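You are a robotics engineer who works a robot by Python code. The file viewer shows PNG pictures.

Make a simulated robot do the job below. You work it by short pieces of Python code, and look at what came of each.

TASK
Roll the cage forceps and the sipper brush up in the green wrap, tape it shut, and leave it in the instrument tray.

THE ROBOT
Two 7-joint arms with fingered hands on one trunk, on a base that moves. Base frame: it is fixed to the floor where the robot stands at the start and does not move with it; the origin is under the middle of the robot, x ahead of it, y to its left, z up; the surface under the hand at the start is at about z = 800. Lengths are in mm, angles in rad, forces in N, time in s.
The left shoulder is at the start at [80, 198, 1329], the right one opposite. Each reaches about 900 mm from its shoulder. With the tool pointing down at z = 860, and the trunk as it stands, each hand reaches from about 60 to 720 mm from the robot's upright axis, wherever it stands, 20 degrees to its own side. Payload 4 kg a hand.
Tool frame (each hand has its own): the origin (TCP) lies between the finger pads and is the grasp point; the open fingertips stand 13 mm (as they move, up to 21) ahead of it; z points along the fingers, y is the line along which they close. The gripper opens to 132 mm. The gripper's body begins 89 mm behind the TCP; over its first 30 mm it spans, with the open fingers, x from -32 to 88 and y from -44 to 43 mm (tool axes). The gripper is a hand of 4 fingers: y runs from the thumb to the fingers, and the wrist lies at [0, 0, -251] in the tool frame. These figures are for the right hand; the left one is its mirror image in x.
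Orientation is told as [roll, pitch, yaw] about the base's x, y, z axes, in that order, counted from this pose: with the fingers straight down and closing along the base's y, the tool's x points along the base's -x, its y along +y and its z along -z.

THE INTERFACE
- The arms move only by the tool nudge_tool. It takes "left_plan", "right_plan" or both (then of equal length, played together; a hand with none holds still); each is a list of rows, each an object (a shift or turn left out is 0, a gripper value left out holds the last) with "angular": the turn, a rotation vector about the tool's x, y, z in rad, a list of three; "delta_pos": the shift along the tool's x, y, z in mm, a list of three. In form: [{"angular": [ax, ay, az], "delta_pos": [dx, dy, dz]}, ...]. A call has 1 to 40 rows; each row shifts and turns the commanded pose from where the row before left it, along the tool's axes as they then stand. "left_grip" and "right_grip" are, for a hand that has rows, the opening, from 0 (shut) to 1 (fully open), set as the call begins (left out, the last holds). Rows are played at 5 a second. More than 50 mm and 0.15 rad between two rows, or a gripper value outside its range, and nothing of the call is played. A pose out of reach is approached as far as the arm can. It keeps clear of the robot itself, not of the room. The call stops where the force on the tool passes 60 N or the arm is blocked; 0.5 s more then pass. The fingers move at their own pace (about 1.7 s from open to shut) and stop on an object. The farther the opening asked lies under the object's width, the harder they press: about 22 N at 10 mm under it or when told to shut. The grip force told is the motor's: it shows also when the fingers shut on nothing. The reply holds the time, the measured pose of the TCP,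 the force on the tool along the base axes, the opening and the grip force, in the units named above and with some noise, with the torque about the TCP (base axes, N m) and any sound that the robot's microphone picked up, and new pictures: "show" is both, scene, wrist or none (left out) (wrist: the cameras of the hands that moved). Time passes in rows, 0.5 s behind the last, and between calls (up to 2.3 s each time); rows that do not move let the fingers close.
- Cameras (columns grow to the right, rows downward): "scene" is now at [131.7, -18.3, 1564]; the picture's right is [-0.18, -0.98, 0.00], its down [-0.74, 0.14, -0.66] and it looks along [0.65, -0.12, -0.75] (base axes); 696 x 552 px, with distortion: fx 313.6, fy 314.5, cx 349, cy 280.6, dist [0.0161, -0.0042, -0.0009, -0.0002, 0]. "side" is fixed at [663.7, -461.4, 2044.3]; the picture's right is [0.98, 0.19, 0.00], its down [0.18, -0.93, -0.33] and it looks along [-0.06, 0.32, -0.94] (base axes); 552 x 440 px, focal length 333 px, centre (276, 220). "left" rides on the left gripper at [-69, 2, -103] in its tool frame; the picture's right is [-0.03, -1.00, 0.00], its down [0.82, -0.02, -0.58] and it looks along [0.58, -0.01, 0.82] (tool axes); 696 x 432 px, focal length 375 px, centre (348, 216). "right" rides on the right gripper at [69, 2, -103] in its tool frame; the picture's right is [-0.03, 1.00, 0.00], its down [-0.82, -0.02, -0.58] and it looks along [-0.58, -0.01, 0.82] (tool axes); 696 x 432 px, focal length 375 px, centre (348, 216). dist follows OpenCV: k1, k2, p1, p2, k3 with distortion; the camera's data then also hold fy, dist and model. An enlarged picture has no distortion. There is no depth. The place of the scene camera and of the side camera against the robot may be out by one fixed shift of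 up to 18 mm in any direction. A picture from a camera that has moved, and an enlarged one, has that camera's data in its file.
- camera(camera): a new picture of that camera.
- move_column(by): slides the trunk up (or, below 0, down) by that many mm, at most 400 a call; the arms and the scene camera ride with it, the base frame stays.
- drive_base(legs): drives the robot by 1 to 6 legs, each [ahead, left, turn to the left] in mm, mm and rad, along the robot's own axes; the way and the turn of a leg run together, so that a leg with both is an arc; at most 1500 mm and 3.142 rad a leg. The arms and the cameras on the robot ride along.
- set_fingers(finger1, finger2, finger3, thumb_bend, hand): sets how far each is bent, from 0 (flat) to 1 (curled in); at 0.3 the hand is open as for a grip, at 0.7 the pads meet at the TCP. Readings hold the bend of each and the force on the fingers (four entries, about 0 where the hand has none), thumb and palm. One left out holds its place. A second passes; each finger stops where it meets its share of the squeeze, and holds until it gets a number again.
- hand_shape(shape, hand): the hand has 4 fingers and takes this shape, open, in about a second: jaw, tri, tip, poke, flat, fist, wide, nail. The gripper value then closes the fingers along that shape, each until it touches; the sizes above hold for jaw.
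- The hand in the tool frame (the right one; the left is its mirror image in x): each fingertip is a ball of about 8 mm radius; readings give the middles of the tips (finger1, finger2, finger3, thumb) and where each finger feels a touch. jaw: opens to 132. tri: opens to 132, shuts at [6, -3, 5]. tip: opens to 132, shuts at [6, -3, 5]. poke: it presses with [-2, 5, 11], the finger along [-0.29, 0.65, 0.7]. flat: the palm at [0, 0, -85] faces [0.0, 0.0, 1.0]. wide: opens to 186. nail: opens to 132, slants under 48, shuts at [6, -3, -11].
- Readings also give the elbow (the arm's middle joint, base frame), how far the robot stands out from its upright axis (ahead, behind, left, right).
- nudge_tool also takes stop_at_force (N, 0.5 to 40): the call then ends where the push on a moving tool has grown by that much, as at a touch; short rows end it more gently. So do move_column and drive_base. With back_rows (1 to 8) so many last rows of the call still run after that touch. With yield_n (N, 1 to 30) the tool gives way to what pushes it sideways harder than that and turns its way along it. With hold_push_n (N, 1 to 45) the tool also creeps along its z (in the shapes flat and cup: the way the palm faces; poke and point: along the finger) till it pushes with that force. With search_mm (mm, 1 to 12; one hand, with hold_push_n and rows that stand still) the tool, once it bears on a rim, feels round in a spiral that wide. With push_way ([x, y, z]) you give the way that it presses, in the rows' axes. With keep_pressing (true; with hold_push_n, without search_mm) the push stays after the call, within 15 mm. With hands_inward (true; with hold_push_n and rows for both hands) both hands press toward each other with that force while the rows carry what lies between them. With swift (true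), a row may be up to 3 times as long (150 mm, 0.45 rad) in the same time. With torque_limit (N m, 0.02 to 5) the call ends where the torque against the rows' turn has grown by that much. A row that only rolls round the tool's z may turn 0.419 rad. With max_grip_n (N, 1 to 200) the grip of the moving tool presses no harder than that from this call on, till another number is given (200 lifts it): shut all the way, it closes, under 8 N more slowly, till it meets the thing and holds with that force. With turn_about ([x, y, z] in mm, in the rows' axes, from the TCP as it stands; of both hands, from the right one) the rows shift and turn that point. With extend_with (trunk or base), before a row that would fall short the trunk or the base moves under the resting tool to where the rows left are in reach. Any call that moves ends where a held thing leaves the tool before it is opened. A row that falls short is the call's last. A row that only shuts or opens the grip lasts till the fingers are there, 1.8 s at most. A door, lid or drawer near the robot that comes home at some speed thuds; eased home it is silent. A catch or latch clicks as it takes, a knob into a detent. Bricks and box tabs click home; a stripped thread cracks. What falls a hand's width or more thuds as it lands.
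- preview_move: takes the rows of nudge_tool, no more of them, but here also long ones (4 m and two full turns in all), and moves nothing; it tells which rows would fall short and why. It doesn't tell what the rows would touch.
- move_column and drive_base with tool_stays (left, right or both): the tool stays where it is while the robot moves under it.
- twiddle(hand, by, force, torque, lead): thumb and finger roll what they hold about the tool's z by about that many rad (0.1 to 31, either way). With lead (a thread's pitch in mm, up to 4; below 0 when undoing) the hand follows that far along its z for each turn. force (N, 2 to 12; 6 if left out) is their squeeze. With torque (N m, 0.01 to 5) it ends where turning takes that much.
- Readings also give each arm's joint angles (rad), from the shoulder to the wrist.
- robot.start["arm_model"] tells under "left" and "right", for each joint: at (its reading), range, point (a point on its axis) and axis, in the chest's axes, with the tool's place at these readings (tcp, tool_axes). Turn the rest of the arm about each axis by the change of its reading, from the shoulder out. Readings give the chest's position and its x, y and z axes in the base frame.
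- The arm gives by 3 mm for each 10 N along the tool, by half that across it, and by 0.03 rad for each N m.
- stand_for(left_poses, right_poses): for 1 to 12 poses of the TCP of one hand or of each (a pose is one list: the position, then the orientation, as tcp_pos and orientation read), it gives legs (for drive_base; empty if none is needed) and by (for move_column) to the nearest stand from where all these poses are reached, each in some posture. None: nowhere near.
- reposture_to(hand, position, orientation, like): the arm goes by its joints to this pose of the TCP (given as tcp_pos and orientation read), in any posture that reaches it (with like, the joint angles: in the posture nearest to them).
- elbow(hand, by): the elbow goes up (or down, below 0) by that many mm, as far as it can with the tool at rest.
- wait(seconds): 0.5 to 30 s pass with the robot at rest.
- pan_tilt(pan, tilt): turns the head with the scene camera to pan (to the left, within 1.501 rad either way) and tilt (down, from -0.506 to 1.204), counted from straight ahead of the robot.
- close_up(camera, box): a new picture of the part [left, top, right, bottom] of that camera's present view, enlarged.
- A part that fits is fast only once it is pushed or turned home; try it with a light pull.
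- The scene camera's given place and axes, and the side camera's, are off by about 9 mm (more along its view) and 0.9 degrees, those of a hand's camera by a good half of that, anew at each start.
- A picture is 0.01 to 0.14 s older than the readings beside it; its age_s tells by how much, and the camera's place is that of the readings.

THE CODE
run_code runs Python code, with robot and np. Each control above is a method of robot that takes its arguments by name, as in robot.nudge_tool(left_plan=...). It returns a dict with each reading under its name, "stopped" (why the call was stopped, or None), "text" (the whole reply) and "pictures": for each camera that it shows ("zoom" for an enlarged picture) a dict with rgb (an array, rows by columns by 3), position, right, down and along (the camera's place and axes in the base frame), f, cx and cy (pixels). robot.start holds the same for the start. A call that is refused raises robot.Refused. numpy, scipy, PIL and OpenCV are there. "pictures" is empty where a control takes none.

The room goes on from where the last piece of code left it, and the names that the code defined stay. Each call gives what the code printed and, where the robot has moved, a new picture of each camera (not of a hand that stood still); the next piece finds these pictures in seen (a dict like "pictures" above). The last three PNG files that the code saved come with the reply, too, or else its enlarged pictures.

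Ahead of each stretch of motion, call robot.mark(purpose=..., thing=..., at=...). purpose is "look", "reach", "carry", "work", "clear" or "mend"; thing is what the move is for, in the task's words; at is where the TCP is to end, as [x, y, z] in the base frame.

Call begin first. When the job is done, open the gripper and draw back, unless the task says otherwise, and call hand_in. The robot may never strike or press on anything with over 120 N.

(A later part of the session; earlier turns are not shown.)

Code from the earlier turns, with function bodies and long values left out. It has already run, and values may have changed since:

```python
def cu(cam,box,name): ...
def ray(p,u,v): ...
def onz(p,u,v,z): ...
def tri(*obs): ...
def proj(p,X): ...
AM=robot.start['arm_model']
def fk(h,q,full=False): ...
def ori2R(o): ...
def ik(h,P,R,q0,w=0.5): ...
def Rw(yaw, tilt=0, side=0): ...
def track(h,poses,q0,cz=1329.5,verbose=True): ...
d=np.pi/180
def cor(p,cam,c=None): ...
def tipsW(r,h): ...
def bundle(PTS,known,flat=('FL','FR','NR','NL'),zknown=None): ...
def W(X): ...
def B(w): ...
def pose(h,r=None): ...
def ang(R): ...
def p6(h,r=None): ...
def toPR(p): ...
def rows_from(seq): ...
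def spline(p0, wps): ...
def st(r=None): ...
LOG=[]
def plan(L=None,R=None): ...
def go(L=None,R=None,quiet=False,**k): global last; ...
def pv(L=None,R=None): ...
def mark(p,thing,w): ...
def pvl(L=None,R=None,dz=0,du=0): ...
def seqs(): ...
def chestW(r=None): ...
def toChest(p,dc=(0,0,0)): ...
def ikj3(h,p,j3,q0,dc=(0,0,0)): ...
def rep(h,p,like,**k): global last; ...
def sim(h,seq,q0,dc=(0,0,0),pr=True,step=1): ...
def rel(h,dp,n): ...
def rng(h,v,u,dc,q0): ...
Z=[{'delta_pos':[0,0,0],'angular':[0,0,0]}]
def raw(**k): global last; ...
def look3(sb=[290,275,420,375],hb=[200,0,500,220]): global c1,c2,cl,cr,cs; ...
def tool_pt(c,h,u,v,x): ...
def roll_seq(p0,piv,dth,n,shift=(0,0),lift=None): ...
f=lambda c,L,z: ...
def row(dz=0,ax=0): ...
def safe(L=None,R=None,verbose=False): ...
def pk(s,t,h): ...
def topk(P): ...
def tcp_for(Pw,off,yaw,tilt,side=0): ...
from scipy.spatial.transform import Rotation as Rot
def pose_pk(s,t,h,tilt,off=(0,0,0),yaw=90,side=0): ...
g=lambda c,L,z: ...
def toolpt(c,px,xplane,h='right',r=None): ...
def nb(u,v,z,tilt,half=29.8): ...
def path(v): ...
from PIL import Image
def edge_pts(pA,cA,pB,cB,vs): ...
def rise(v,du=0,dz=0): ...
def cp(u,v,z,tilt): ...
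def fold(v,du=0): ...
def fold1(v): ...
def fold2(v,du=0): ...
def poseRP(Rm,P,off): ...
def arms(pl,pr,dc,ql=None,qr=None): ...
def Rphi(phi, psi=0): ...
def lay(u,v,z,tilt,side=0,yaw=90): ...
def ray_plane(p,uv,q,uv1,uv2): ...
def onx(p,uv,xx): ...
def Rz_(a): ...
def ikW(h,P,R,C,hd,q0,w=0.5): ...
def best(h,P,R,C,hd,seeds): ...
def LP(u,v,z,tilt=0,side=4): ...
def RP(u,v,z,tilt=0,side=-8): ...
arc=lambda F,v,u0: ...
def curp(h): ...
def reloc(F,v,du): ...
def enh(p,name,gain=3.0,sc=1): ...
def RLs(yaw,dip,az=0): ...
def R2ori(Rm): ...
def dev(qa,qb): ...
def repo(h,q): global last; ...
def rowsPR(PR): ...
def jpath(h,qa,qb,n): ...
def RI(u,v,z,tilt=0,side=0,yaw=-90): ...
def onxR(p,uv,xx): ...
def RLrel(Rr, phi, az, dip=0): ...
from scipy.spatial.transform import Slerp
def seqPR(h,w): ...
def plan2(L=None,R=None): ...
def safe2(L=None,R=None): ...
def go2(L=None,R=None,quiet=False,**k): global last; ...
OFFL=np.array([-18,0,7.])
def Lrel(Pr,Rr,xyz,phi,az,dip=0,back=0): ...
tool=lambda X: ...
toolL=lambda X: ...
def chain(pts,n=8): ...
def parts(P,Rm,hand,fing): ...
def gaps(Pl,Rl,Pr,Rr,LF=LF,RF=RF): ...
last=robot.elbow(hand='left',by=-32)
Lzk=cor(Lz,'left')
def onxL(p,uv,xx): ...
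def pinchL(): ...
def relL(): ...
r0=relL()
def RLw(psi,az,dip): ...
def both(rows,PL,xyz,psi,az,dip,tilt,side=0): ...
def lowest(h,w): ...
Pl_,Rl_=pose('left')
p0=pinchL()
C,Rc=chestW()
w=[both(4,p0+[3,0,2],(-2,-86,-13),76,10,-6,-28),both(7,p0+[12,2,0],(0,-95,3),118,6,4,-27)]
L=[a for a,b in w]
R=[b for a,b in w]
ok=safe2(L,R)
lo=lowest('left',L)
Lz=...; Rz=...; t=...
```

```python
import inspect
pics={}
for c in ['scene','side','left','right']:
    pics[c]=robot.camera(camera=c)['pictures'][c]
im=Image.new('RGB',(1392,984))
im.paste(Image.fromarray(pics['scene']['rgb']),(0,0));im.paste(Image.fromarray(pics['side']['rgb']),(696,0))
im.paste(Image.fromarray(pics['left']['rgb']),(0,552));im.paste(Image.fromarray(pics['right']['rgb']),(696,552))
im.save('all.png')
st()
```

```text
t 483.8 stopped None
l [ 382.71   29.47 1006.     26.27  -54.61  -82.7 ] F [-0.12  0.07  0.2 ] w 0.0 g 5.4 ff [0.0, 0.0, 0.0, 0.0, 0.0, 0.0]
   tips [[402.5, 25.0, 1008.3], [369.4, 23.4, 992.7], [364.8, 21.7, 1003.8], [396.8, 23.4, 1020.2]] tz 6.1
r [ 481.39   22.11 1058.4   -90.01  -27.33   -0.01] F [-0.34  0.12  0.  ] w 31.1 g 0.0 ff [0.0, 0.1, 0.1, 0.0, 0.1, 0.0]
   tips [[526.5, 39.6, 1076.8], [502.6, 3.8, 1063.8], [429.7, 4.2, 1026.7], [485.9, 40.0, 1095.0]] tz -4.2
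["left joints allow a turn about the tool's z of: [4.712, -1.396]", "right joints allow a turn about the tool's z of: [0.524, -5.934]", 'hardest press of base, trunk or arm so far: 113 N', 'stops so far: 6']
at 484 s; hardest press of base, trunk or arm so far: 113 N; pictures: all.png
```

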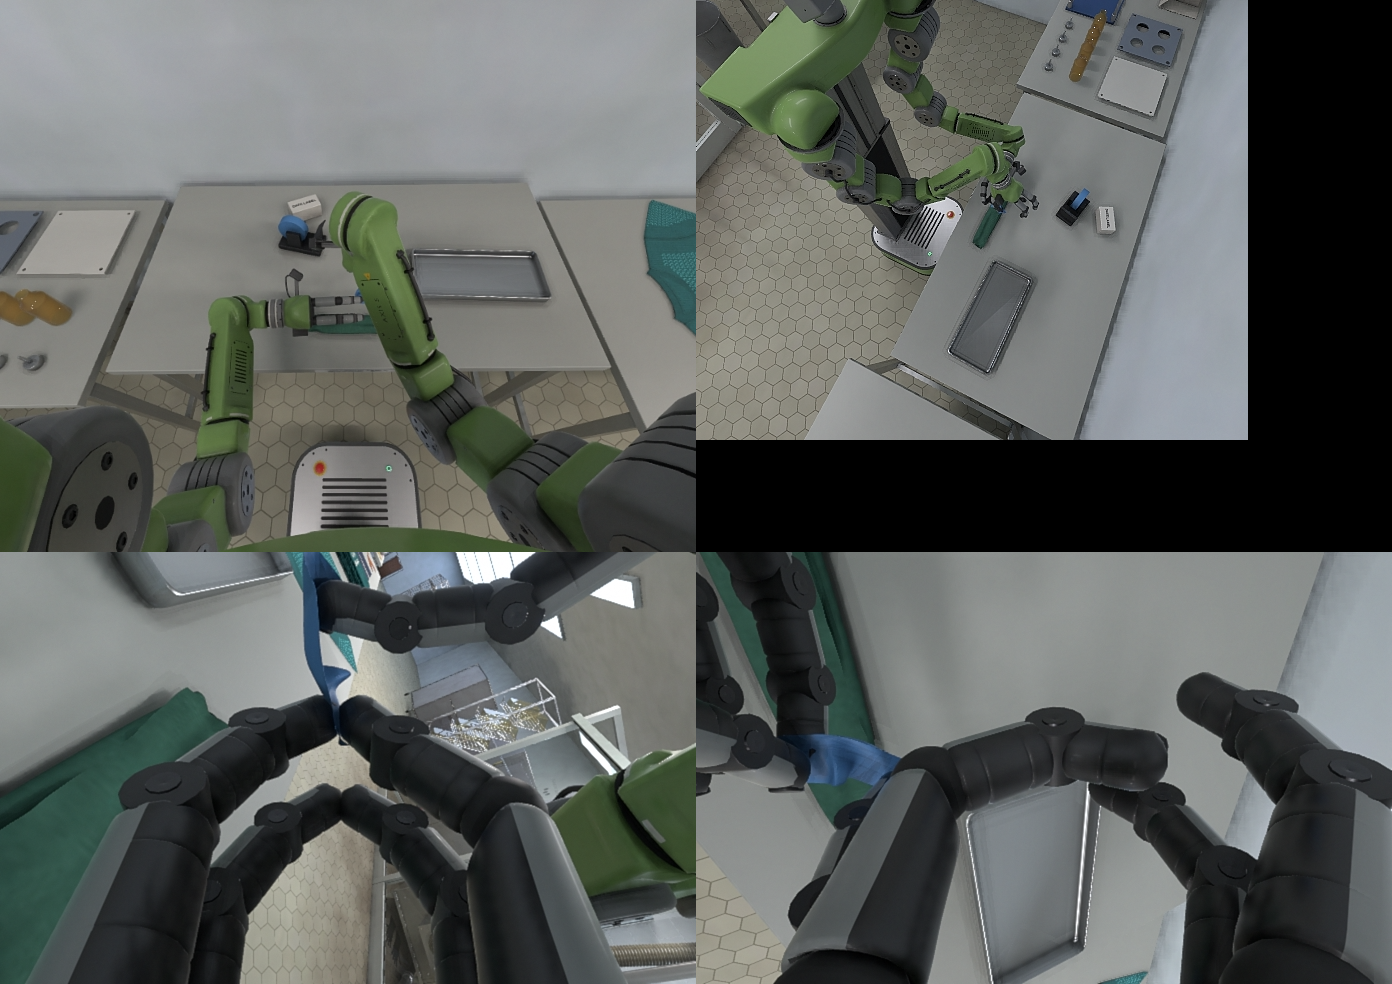

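```python
pl=cu('left',[240,0,460,220],'zl');enh(pl,'zl',1.8)
pr=cu('right',[40,140,280,330],'zr');enh(pr,'zr',2.0)
ps=cu('side',[270,170,350,240],'zs');enh(ps,'zs',1.8)
```

```text
at 484 s; hardest press of base, trunk or arm so far: 113 N; pictures: zl.png, zr.png, zs.png
```

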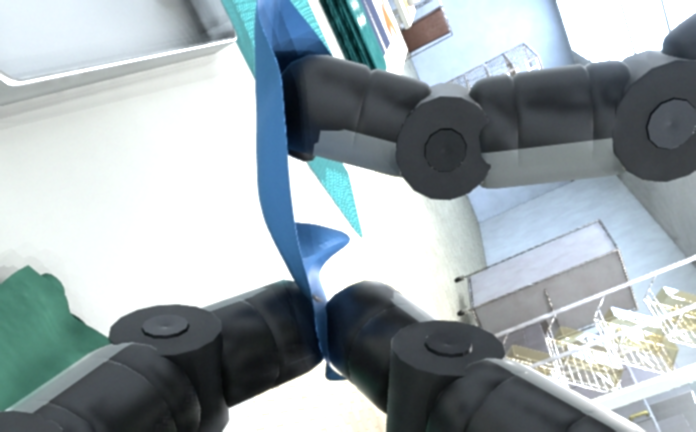

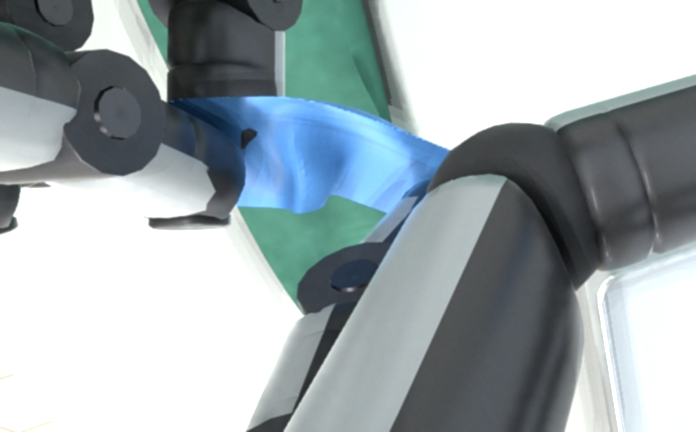

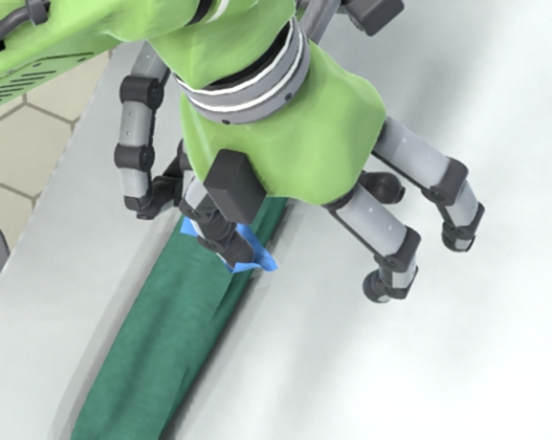

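```python
Pl,Rl=pose('left');Pr,Rr=pose('right')
def rayW(p,u,v):
    o,dd=ray(p,u,v);return W(o),W(o+dd)-W(o)
def toolpt(p,u,v,P,R,x):
    o,dd=rayW(p,u,v);o=R.T@(o-P);dd=R.T@dd;t=(x-o[0])/dd[0];return (o+t*dd).round(1)
c=cor(pics['left'],'left')
for uv in [(251,167),(402,178),(162,233),(505,255)]: print(uv,toolpt(c,*uv,Pl,Rl,-28))
for uv in [(277,263),(405,267)]: print(uv,toolpt(c,*uv,Pl,Rl,9))
# right finger3 joints seen in left camera (outer face x=-9 in right tool)
for uv in [(398,77),(516,62)]: print('r f3',toolpt(c,*uv,Pr,Rr,-9))
c2=cor(pics['right'],'right')
print('r th',toolpt(c2,1055-696,720-552,Pr,Rr,27),'r f1',toolpt(c2,1268-696,702-552,Pr,Rr,27),toolpt(c2,1350-696,775-552,Pr,Rr,27))
for k in ['left','right']: print(k,last[k+'_fingertips'])
# tape in side camera
cs=cor(ps,'side')
for uv in [(182,229),(238,222),(277,267),(232,270)]:
    print(uv,[ (z,W(onz(cs,*uv,z)).round(0)[:2].tolist()) for z in (1010,1025,1040)])
print(proj(cs,B(W(tipsW(last,'right'))[2])),proj(cs,B(W(tipsW(last,'right'))[1])),proj(cs,B(W(tipsW(last,'right'))[0])),proj(cs,B(pinchL())))
```

```text
(251, 167) [-28.   23.  -13.5]
(402, 178) [-28.  -16.6 -17.9]
(162, 233) [-28.   35.3 -41.9]
(505, 255) [-28.  -33.2 -47.2]
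(277, 263) [  9.   19.7 -10.8]
(405, 267) [  9.  -22.4 -12. ]
r f3 [ -9.  -67.4 -15.7]
r f3 [ -9.  -62.1 -49.7]
r th [ 27.    0.5 -28.1] r f1 [ 27.   55.  -21.5] [ 27.   55.8 -52.2]
left [[-18.2, 6.8, 6.3], [18.4, 4.7, 5.6], [17.2, -7.4, 6.0], [-18.8, -6.5, 6.4]]
right [[17.5, 48.5, 4.4], [-18.3, 21.3, 4.9], [-17.9, -60.5, 4.4], [17.9, 20.8, -30.4]]
(182, 229) [(1010, [393.0, 12.0]), (1025, [395.0, 6.0]), (1040, [397.0, 0.0])]
(238, 222) [(1010, [419.0, 29.0]), (1025, [420.0, 23.0]), (1040, [422.0, 17.0])]
(277, 267) [(1010, [448.0, 14.0]), (1025, [449.0, 8.0]), (1040, [450.0, 2.0])]
(232, 270) [(1010, [427.0, 2.0]), (1025, [428.0, -4.0]), (1040, [430.0, -9.0])]
[240.43 257.2 ] [377.78 289.82] [453.26 239.83] [201.59 212.44]
at 484 s; hardest press of base, trunk or arm so far: 113 N; pictures: none, as the robot has not moved
```

```python
def fing(x,yt,sg):
    e=yt-8
    return np.array([[x,sg*30,-88],[x,sg*(34+0.53*e),-45-0.12*e],[x,sg*(21+0.87*e),-14-0.05*e],[x,sg*yt,5]],float)
def handpts(h,y1,y2,y3,yt,curl=False):
    s=1 if h=='right' else -1
    F={'f1':fing(18*s,y1,1),'f2':fing(-18*s,y2,1),'f3':fing(-18*s,y3,-1),'th':fing(18*s,yt,-1)}
    if curl: F['th']=np.array([[18*s,-30,-88],[18*s,-26,-45],[18*s,0.5,-28],[18*s,20.8,-30.4]],float)
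    out=[]
    for k,p in F.items():
        for i,(ra,rb) in enumerate([(12,12),(12,10.5),(10.5,8.2)]):
            for t in np.linspace(0,1,7): out.append((k+str(i),p[i]+(p[i+1]-p[i])*t,ra+(rb-ra)*t))
    out.append(('cam',np.array([72*s,2,-108.]),20))
    for y in (-22,22):
        for x in (-14,14): 
            for z in (-105,-130): out.append(('palm',np.array([x,y,z],float),23))
    return [o[0] for o in out],np.array([o[1] for o in out]),np.array([o[2] for o in out])
def clear(wl,wr,hr,hl=None):
    hl=handpts('left',7,7,7,7) if hl is None else hl
    A=wl[1]+hl[1]@wl[2].T;Bp=wr[1]+hr[1]@wr[2].T
    D=np.linalg.norm(A[:,None]-Bp[None],axis=2)-hl[2][:,None]-hr[2][None]
    i,j=np.unravel_index(D.argmin(),D.shape)
    k=(A[:,2]-hl[2]).argmin()
    return 'gap %.1f L:%s R:%s  lowL %.0f %s'%(D[i,j],hl[0][i],hr[0][j],A[k,2]-hl[2][k],hl[0][k])
print(clear((0,Pl,Rl),(0,Pr,Rr),handpts('right',48.5,21,60.5,0,True)))
seq=[((402,24,1000),(1,-84,34),165,6,10,-20,(48,21,60.5)),
((410,24,995),(1,-55,48),200,6,12,-15,(48,21,60.5)),
((410,24,995),(1,-35,50),200,6,12,-15,(48,21,40)),
((410,24,995),(1,0,52),205,6,12,-15,(48,8,8)),
((425,24,985),(1,32,38),250,6,16,-15,(48,8,8)),
((425,24,985),(1,32,38),250,6,16,-15,(8,8,8)),
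((445,24,910),(1,42,16),275,6,25,-15,(8,8,8)),
((445,24,910),(1,42,16),275,6,25,-15,(48,8,8)),
]
for PL,xyz,psi,az,dip,tilt,ys in seq:
    a,b=both(8,PL,xyz,psi,az,dip,tilt)
    print(xyz,psi,ys,clear(a,b,handpts('right',*ys,0,True)),'| thumb shut',clear(a,b,handpts('right',*ys,8,False)),b[1].round())
```

```text
gap 16.9 L:th2 R:f31  lowL 959 f20
(1, -84, 34) 165 (48, 21, 60.5) gap 26.7 L:th2 R:f32  lowL 954 f21 | thumb shut gap 26.7 L:th2 R:f32  lowL 954 f21 [ 469.   23. 1061.]
(1, -55, 48) 200 (48, 21, 60.5) gap 31.5 L:th2 R:f32  lowL 949 f31 | thumb shut gap 24.1 L:f11 R:th2  lowL 949 f31 [ 451.   23. 1056.]
(1, -35, 50) 200 (48, 21, 40) gap 33.3 L:th2 R:f32  lowL 949 f31 | thumb shut gap 19.4 L:f11 R:th2  lowL 949 f31 [ 431.   23. 1052.]
(1, 0, 52) 205 (48, 8, 8) gap 25.8 L:f11 R:f12  lowL 948 f30 | thumb shut gap 25.8 L:f11 R:f12  lowL 948 f30 [ 397.   23. 1045.]
(1, 32, 38) 250 (48, 8, 8) gap -10.2 L:f11 R:f12  lowL 946 f30 | thumb shut gap -10.2 L:f11 R:f12  lowL 946 f30 [ 384.   23. 1013.]
(1, 32, 38) 250 (8, 8, 8) gap 12.3 L:f11 R:f11  lowL 946 f30 | thumb shut gap 12.3 L:f11 R:f11  lowL 946 f30 [ 384.   23. 1013.]
(1, 42, 16) 275 (8, 8, 8) gap -2.5 L:f11 R:f11  lowL 890 th0 | thumb shut gap -2.5 L:f11 R:f11  lowL 890 th0 [400.  23. 915.]
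(1, 42, 16) 275 (48, 8, 8) gap -12.2 L:f11 R:f11  lowL 890 th0 | thumb shut gap -12.2 L:f11 R:f11  lowL 890 th0 [400.  23. 915.]
at 484 s; hardest press of base, trunk or arm so far: 113 N; pictures: none, as the robot has not moved
```

```python
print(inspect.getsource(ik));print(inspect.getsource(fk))
am=robot.start['arm_model']
for h in ['left','right']:
    print(h,[np.round(j['range'],2).tolist() for j in (am[h]['joints'] if 'joints' in am[h] else am[h])] )
C,Rc=chestW()
def chain(h,PRs,q=None,C=C):
    q=np.array(last[h+'_joint angles']) if q is None else q;P0,Ra=pose(h);em=0
    for P,Rr in PRs:
        for s in np.linspace(0.1,1,10):
            Rm=Slerp([0,1],Rot.from_matrix([Ra,Rr]))([s]).as_matrix()[0]
            q,e=ik(h,Rc.T@(P0+(P-P0)*s-C),Rc.T@Rm,q,w=2)
        P0,Ra=P,Rr
    return q,e
for yaw in (-90,-80,-100):
  for tilt in (-15,-8,0,8):
    Rr=Rw(yaw*d,tilt*d,0);P=np.array([400,15,897.])-Rr@np.array([-18,8,5.])
    q,e=chain('right',[(P,Rr)]);print(yaw,tilt,q,round(e,1),fk('right',q,True)[2][2].round())
```

```text
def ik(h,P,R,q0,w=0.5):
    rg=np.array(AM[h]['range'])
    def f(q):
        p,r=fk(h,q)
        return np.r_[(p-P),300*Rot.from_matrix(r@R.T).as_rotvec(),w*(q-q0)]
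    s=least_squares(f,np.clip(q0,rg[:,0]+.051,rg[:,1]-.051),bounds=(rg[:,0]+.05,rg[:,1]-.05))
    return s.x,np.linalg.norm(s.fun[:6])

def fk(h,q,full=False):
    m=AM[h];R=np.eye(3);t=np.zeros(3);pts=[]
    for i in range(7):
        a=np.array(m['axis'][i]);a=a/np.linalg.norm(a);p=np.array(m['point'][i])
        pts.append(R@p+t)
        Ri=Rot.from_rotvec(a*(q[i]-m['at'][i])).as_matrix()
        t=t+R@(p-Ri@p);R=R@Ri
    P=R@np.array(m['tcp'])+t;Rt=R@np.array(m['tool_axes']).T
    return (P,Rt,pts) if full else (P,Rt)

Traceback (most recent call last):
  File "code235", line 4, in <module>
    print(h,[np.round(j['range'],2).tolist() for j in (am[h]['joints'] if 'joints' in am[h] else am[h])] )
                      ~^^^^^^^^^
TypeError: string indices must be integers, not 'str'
at 484 s; hardest press of base, trunk or arm so far: 113 N; pictures: none, as the robot has not moved
```

```python
print(np.round(AM['left']['range'],2).tolist());print(np.round(AM['right']['range'],2).tolist())
C,Rc=chestW()
def chain(h,PRs,q=None,dC=(0,0,0)):
    C,Rc=chestW();C=C+np.array(dC,float)
    q=np.array(last[h+'_joint angles']) if q is None else q;P0,Ra=pose(h);em=0
    for P,Rr in PRs:
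        for s in np.linspace(0.1,1,10):
            Rm=Slerp([0,1],Rot.from_matrix([Ra,Rr]))([s]).as_matrix()[0]
            q,e=ik(h,Rc.T@(P0+(P-P0)*s-C),Rc.T@Rm,q,w=2)
        P0,Ra=P,Rr
    return q,e
for yaw in (-90,-80,-100):
  for tilt in (-15,-8,0,8):
    Rr=Rw(yaw*d,tilt*d,0);P=np.array([400,15,897.])-Rr@np.array([-18,8,5.])
    q,e=chain('right',[(P,Rr)]);print(yaw,tilt,q,round(e,1),fk('right',q,True)[2][2].round())
```

```text
[[-1.87, 1.87], [-1.15, 2.16], [-0.45, 1.66], [0.03, 2.57], [-2.86, 2.86], [-2.86, 2.86], [-3.0, 3.0]]
[[-1.87, 1.87], [-1.15, 2.16], [-0.45, 1.66], [0.03, 2.57], [-2.86, 2.86], [-2.86, 2.86], [-3.0, 3.0]]
-90 -15 [-0.62 -0.02  0.12  1.87  2.22  2.19  2.95] 0.1 [  73. -199. -167.]
-90 -8 [-0.57 -0.02  0.27  1.71  2.2   2.34  2.83] 0.0 [  73. -199. -167.]
-90 0 [-0.52  0.05  0.32  1.58  2.14  2.53  2.66] 0.0 [  83. -193. -167.]
-90 8 [-0.48  0.11  0.37  1.41  2.06  2.7   2.5 ] 0.0 [  93. -188. -166.]
-80 -15 [-0.62 -0.1   0.25  1.81  2.24  2.16  2.8 ] 0.0 [  62. -207. -167.]
-80 -8 [-0.57 -0.04  0.29  1.71  2.2   2.33  2.65] 0.0 [  70. -201. -167.]
-80 0 [-0.53  0.02  0.35  1.57  2.14  2.52  2.49] 0.0 [  80. -195. -167.]
-80 8 [-0.48  0.08  0.41  1.39  2.07  2.7   2.33] 0.0 [  89. -191. -167.]
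-100 -15 [-0.59  0.19 -0.21  2.05  2.13  2.35  2.95] 21.6 [ 103. -179. -164.]
-100 -8 [-0.57  0.2  -0.14  1.94  2.16  2.4   2.95] 0.7 [ 104. -179. -164.]
-100 0 [-0.52  0.07  0.28  1.58  2.14  2.53  2.84] 0.0 [  87. -191. -167.]
-100 8 [-0.48  0.14  0.33  1.42  2.06  2.71  2.67] 0.0 [  98. -186. -166.]
at 484 s; hardest press of base, trunk or arm so far: 113 N; pictures: none, as the robot has not moved
```

```python
a,b=both(9,(403,24,1000),(1,-81,34),165,6,9,-17)
print(b[1],lowest('left',[a]))
if safe2([a],[b]):
    mark('mend','tape',a[1]);go2([a],[b],show='both')
    print(relL())
    pl=cu('left',[240,0,460,220],'zl');enh(pl,'zl',1.6)
    pr=cu('right',[100,100,400,330],'zr');enh(pr,'zr',2.0)
    ps=cu('side',[270,170,350,240],'zs');enh(ps,'zs',1.8)
```

```text
[ 470.52   23.   1056.2 ] [1019. 1019. 1018. 1017. 1016. 1015. 1014. 1014. 1013. 1012.]
left err 0.0 J3y 188 [ 0.16 -0.27  0.47  1.33  2.06 -1.98  0.87]
right err 0.0 J3y 193 [-0.5   0.04  0.7   1.56  1.79  2.75  2.36]
t 486.1 stopped None
l [395.69  33.18 982.1  -40.99 -33.6  -79.11] F [-0.17 -0.15  0.8 ] w 0.0 g 5.8 ff [0.1, 0.1, 0.0, 0.0, 0.0, 0.1]
   tips [[407.8, 25.7, 996.7], [395.8, 30.6, 962.5], [384.6, 28.4, 966.6], [395.3, 23.6, 1000.7]] tz 6.1
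r [ 469.55   22.32 1056.2   -90.15  -16.67    0.25] F [-0.32  0.02 -0.3 ] w 30.5 g 0.1 ff [0.0, 0.0, 0.0, 0.0, 0.0, 0.1]
   tips [[517.3, 39.7, 1066.0], [491.3, 4.0, 1057.5], [412.8, 4.6, 1034.5], [481.5, 40.5, 1092.1]] tz -4.3
["left joints allow a turn about the tool's z of: [3.84, -2.269]", "right joints allow a turn about the tool's z of: [0.698, -5.76]", 'hardest press of base, trunk or arm so far: 113 N', 'stops so far: 6']
[  1.38 -82.01  36.02]
at 488 s; hardest press of base, trunk or arm so far: 113 N; pictures: scene, right, left, side, zl.png, zr.png, zs.png
```

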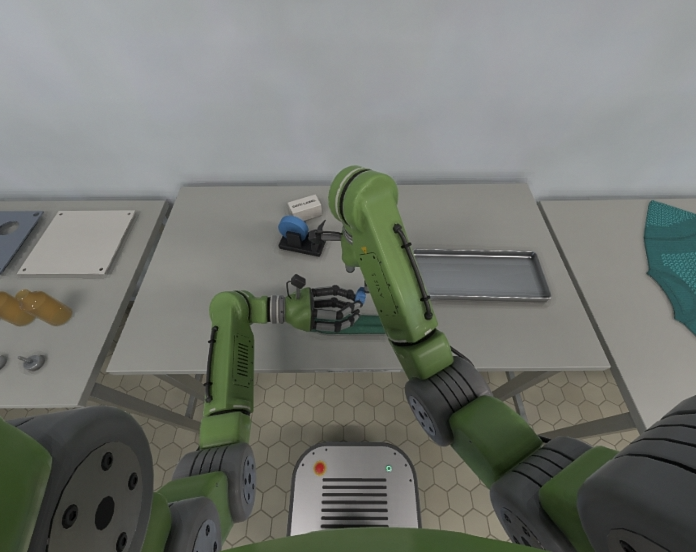

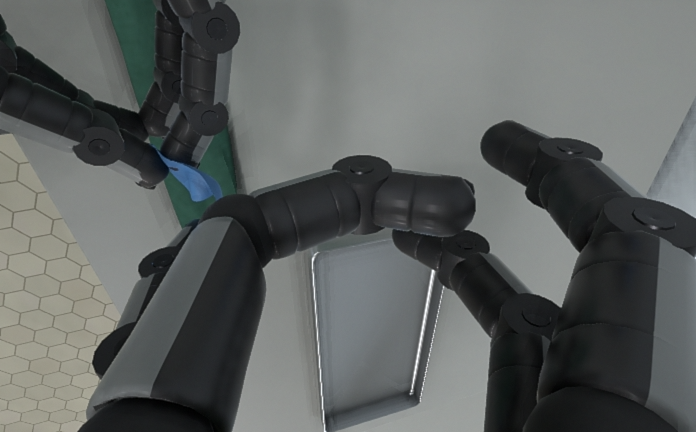

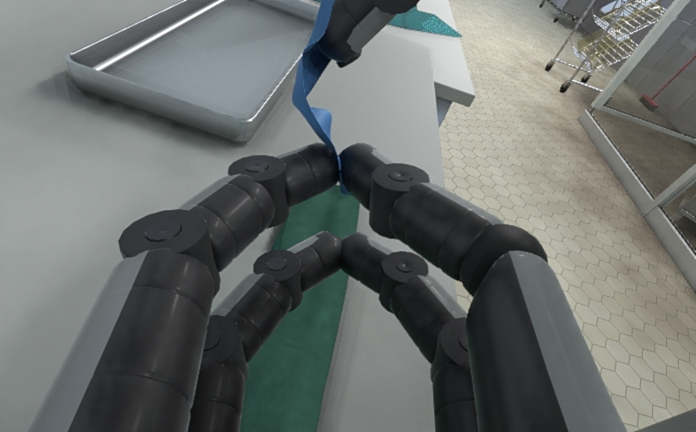

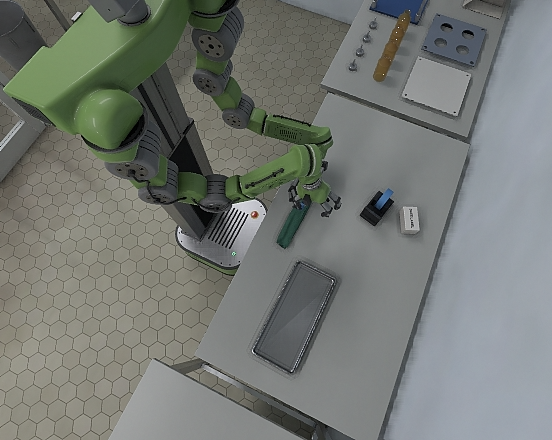

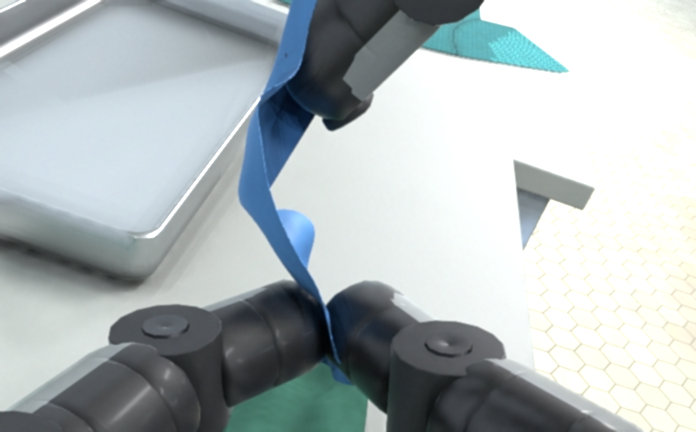

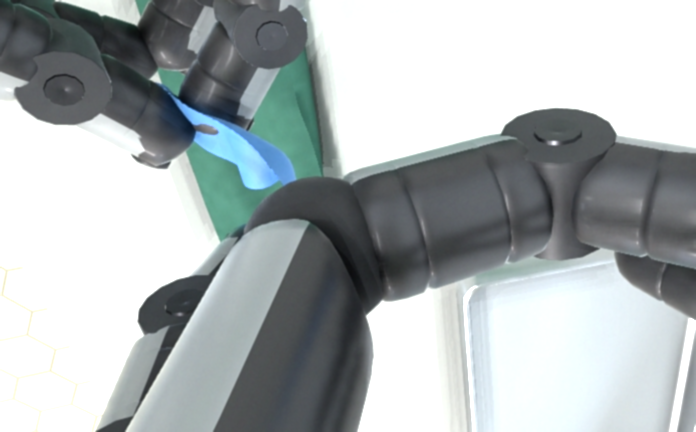

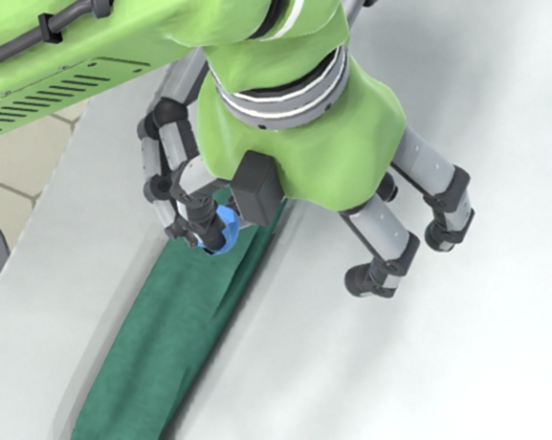

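```python
a1,b1=both(5,(404,24,988),(1,-55,43),197,5,12,-14)
a,b=both(5,(405,24,980),(1,-28,36),226,4,14,-11)
print(b[1],lowest('left',[a1,a]))
for aa,bb in ((a1,b1),(a,b)):
    print(clear(aa,bb,handpts('right',48,21,60.5,0,True)),clear(aa,bb,handpts('right',48,8,8,45,False)),clear(aa,bb,handpts('right',8,8,8,8,False)))
if safe2([a1,a],[b1,b]):
    mark('mend','tape',a[1]);go2([a1,a],[b1,b],show='both')
    print(relL())
    pl=cu('left',[240,0,460,220],'zl');enh(pl,'zl',1.6)
    pr=cu('right',[150,50,450,280],'zr');enh(pr,'zr',2.0)
    ps=cu('side',[270,170,350,240],'zs');enh(ps,'zs',1.8)
```

```text
[ 425.62   23.   1020.68] [1011. 1010. 1009. 1009. 1010. 1010. 1011. 1011. 1012. 1013. 1014.]
gap 26.9 L:th2 R:f32  lowL 942 f31 gap 15.2 L:f11 R:th2  lowL 942 f31 gap 21.0 L:f11 R:th2  lowL 942 f31
gap 20.1 L:f11 R:th1  lowL 933 f30 gap 17.0 L:f12 R:th2  lowL 933 f30 gap -5.8 L:f11 R:th2  lowL 933 f30
left err 0.0 J3y 191 [ 0.14 -0.12  0.32  1.36  1.99 -2.01 -0.18]
right err 0.0 J3y 196 [-0.53 -0.11  0.77  1.55  1.8   2.79  2.38]
t 490.9 stopped None
l [ 417.64   33.85  969.2  -122.    -14.91  -75.5 ] F [-0.03  0.92  0.2 ] w 0.0 g 6.5 ff [0.0, 0.0, 0.0, 0.0, 0.0, 0.1]
   tips [[409.6, 23.0, 984.5], [434.5, 31.7, 959.1], [426.6, 32.8, 951.2], [400.0, 25.0, 974.8]] tz 6.0
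r [ 423.74   23.57 1020.5   -89.97  -11.12   -0.23] F [-0.    0.41  0.3 ] w 29.8 g 0.0 ff [0.1, 0.0, 0.1, 0.0, 0.0, 0.0]
   tips [[472.2, 41.1, 1025.5], [445.6, 5.3, 1019.9], [365.2, 5.6, 1004.6], [438.8, 41.3, 1053.1]] tz -3.9
["left joints allow a turn about the tool's z of: [2.793, -3.316]", "right joints allow a turn about the tool's z of: [0.698, -5.76]", 'hardest press of base, trunk or arm so far: 113 N', 'stops so far: 6']
[ -0.15 -26.26  36.79]
at 492 s; hardest press of base, trunk or arm so far: 113 N; pictures: scene, right, left, side, zl.png, zr.png, zs.png
```

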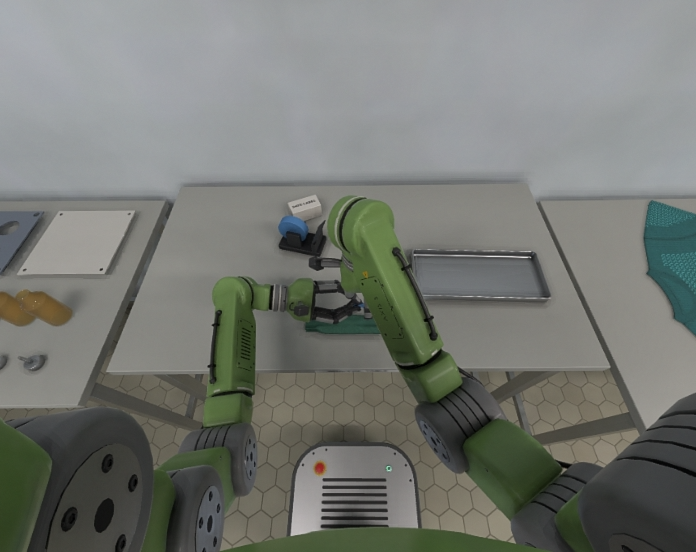

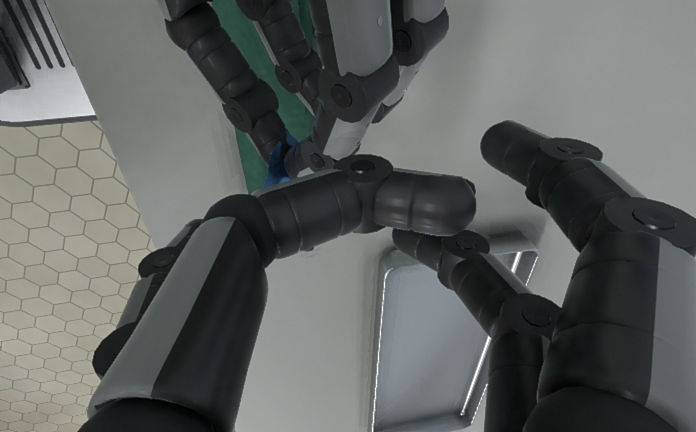

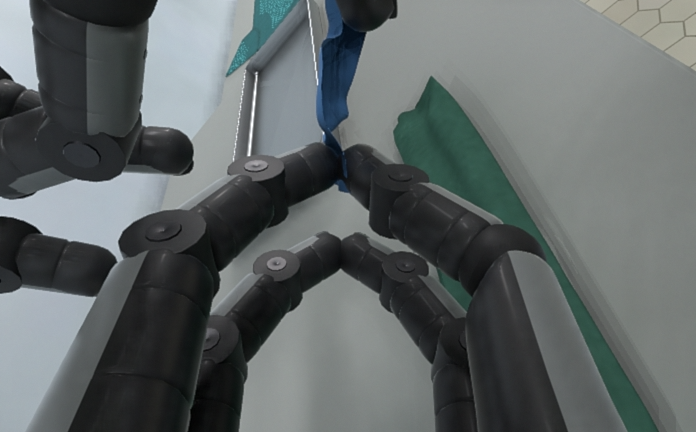

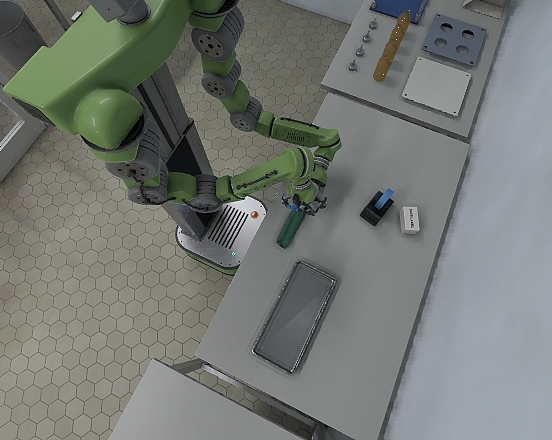

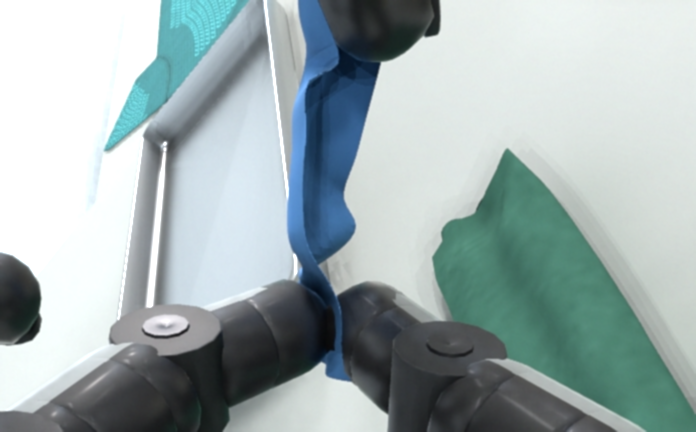

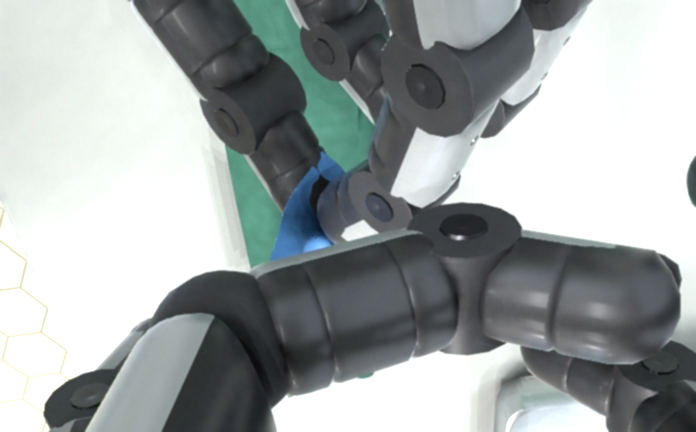

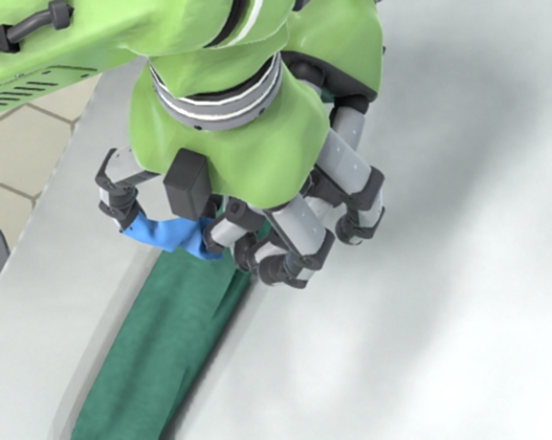

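```python
mark('mend','tape',pose('right')[0])
last=robot.set_fingers(finger2=0.705,finger3=0.705,hand='right');LOG.append(last);st()
print(last['right_bend'],last['right_fingertips'])
pl=cu('left',[200,0,460,220],'zl');enh(pl,'zl',1.6)
pr=cu('right',[150,50,450,280],'zr');enh(pr,'zr',2.0)
ps=cu('side',[270,170,350,240],'zs');enh(ps,'zs',1.8)
```

```text
t 493.9 stopped None
l [ 417.66   33.76  969.3  -121.08  -15.59  -75.55] F [ 1.37 -0.88 -0.7 ] w 0.0 g 5.4 ff [0.0, 0.0, 0.0, 0.1, 0.0, 0.0]
   tips [[409.7, 22.9, 984.6], [434.5, 31.7, 959.2], [426.6, 32.7, 951.3], [401.2, 24.1, 975.1]] tz 6.2
r [ 423.96   23.52 1020.7   -89.97  -11.12   -0.23] F [-0.45  1.33  0.  ] w 29.0 g 0.0 ff [0.0, 0.0, 0.0, 0.0, 0.0, 0.1]
   tips [[472.4, 41.0, 1025.7], [434.3, 5.2, 1017.6], [389.7, 5.1, 1006.2], [440.0, 42.1, 1053.4]] tz -3.0
['hardest press of base, trunk or arm so far: 113 N', 'stops so far: 6']
[0.45, 0.7, 0.52, 0.95] [[17.5, 48.5, 4.4], [-18.3, 9.5, 5.1], [-18.4, -36.4, 7.7], [18.5, 22.1, -29.1]]
at 495 s; hardest press of base, trunk or arm so far: 113 N; pictures: scene, side, zl.png, zr.png, zs.png
```

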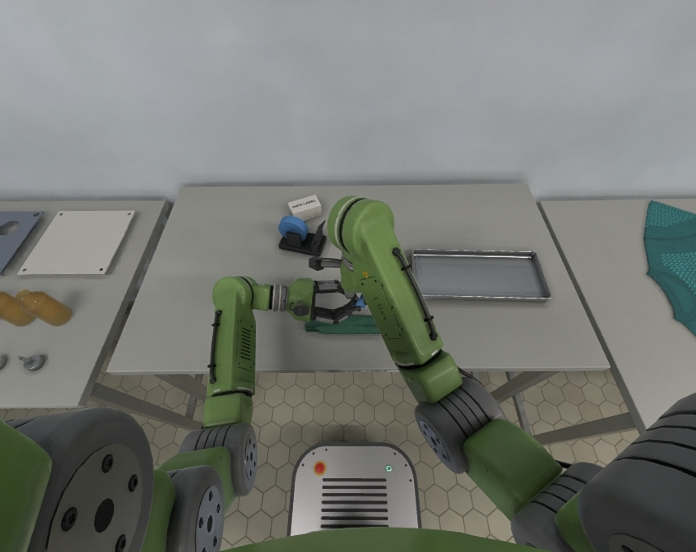

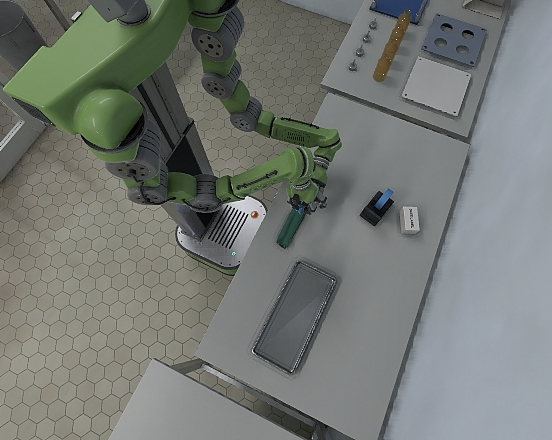

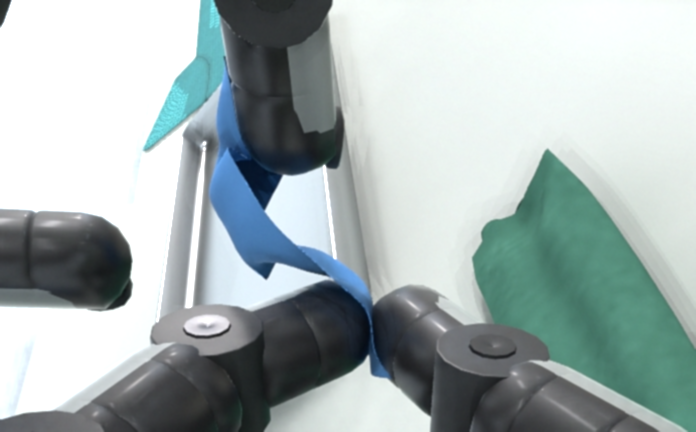

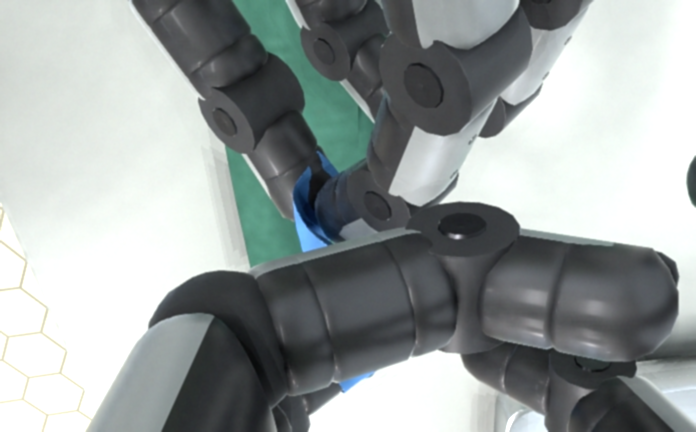

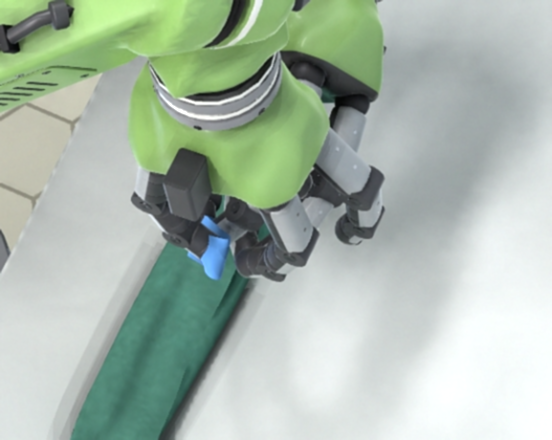

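```python
r=robot.camera(camera='left');print(r['text'][:1500])
pl=cu('left',[200,0,460,220],'zl');enh(pl,'zl',1.6)
pr=cu('right',[150,50,450,280],'zr');enh(pr,'zr',2.0)
ps=cu('side',[270,170,350,240],'zs');enh(ps,'zs',1.8)
```

```text
taken
at 495 s; hardest press of base, trunk or arm so far: 113 N; pictures: zl.png, zr.png, zs.png
```

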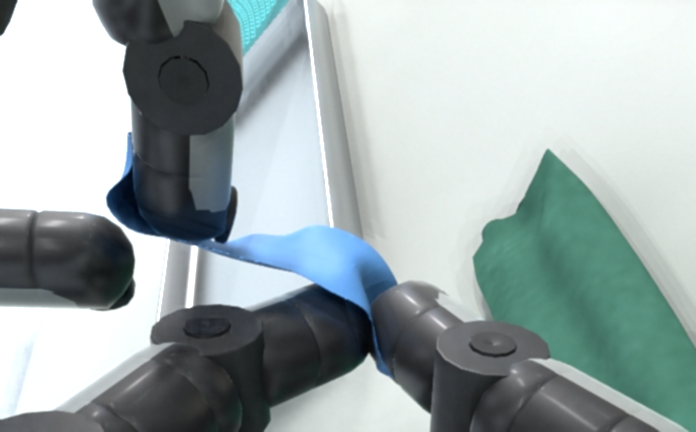

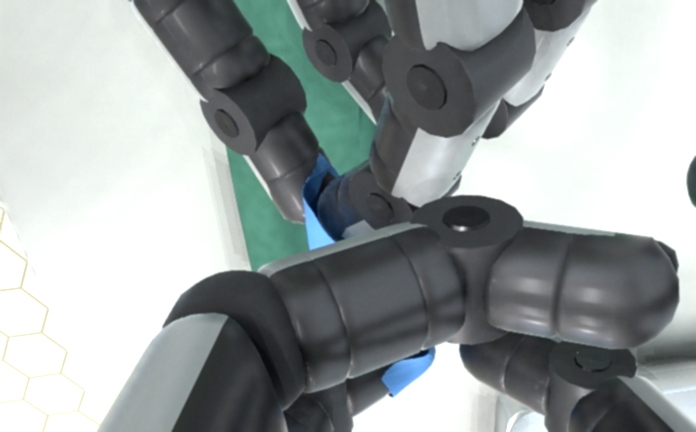

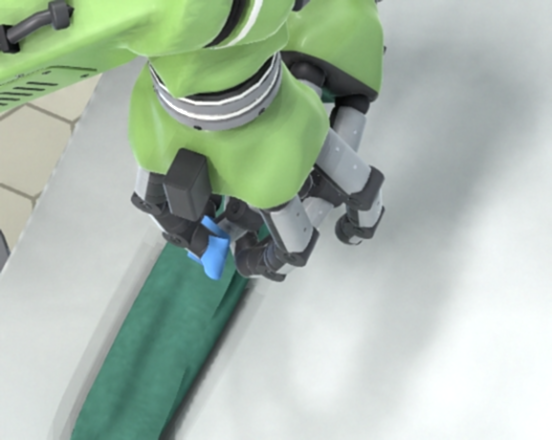

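```python
a,b=both(6,(405,24,968),(1,0,44),208,4,14,-9)
print(b[1],lowest('left',[a]))
print(clear(a,b,handpts('right',48,8,8,0,True)),clear(a,b,handpts('right',48,8,8,30,False)),clear(a,b,handpts('right',8,8,8,8,False)))
if safe2([a],[b]):
    mark('mend','tape',a[1]);go2([a],[b],show='wrist')
    print(relL(),last['right_bend'],last['right_fingertips'],last['left_fingertips'])
    pl=cu('left',[220,0,460,220],'zl');enh(pl,'zl',1.6)
    pr=cu('right',[200,100,450,300],'zr');enh(pr,'zr',2.0)
    ps=cu('side',[270,170,350,240],'zs');enh(ps,'zs',1.8)
```

```text
[ 398.12   23.   1011.46] [1013. 1011. 1009. 1006. 1003. 1000.  998.]
gap 16.5 L:f11 R:f12  lowL 922 f30 gap 16.5 L:f11 R:f12  lowL 922 f30 gap 10.0 L:f11 R:f12  lowL 922 f30
left err 0.0 J3y 195 [ 0.15 -0.11  0.29  1.33  1.98 -2.    0.09]
right err 0.0 J3y 210 [-0.55 -0.24  0.9   1.51  1.85  2.76  2.45]
t 497.1 stopped None
l [ 412.75   35.16  954.9  -103.6   -14.82  -75.49] F [-0.69 -0.91 -0.2 ] w 0.0 g 5.3 ff [0.0, 0.0, 0.0, 0.0, 0.0, 0.0]
   tips [[411.0, 24.6, 971.8], [426.4, 32.2, 940.9], [415.9, 34.1, 935.0], [399.6, 24.5, 965.5]] tz 6.5
r [ 400.58   23.6  1010.1   -89.97   -9.17    0.12] F [ 0.27 -0.65 -0.2 ] w 28.6 g 0.0 ff [0.0, 0.1, 0.0, 0.1, 0.0, 0.0]
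   tips [[449.1, 41.1, 1013.5], [409.1, 5.1, 1006.6], [393.5, 5.3, 1003.8], [417.7, 42.0, 1042.4]] tz -3.7
["left joints allow a turn about the tool's z of: [3.142, -3.142]", "right joints allow a turn about the tool's z of: [0.524, -5.76]", 'hardest press of base, trunk or arm so far: 113 N', 'stops so far: 6']
[ 0.31 -2.49 41.74] [0.45, 0.7, 0.7, 0.94] [[17.5, 48.5, 4.4], [-18.5, 7.8, 4.8], [-18.3, -8.0, 5.1], [18.5, 22.1, -29.1]] [[-17.8, 7.0, 6.0], [17.6, 5.6, 7.1], [18.1, -6.5, 6.0], [-17.7, -6.0, 6.9]]
at 497 s; hardest press of base, trunk or arm so far: 113 N; pictures: scene, right, left, side, zl.png, zr.png, zs.png
```

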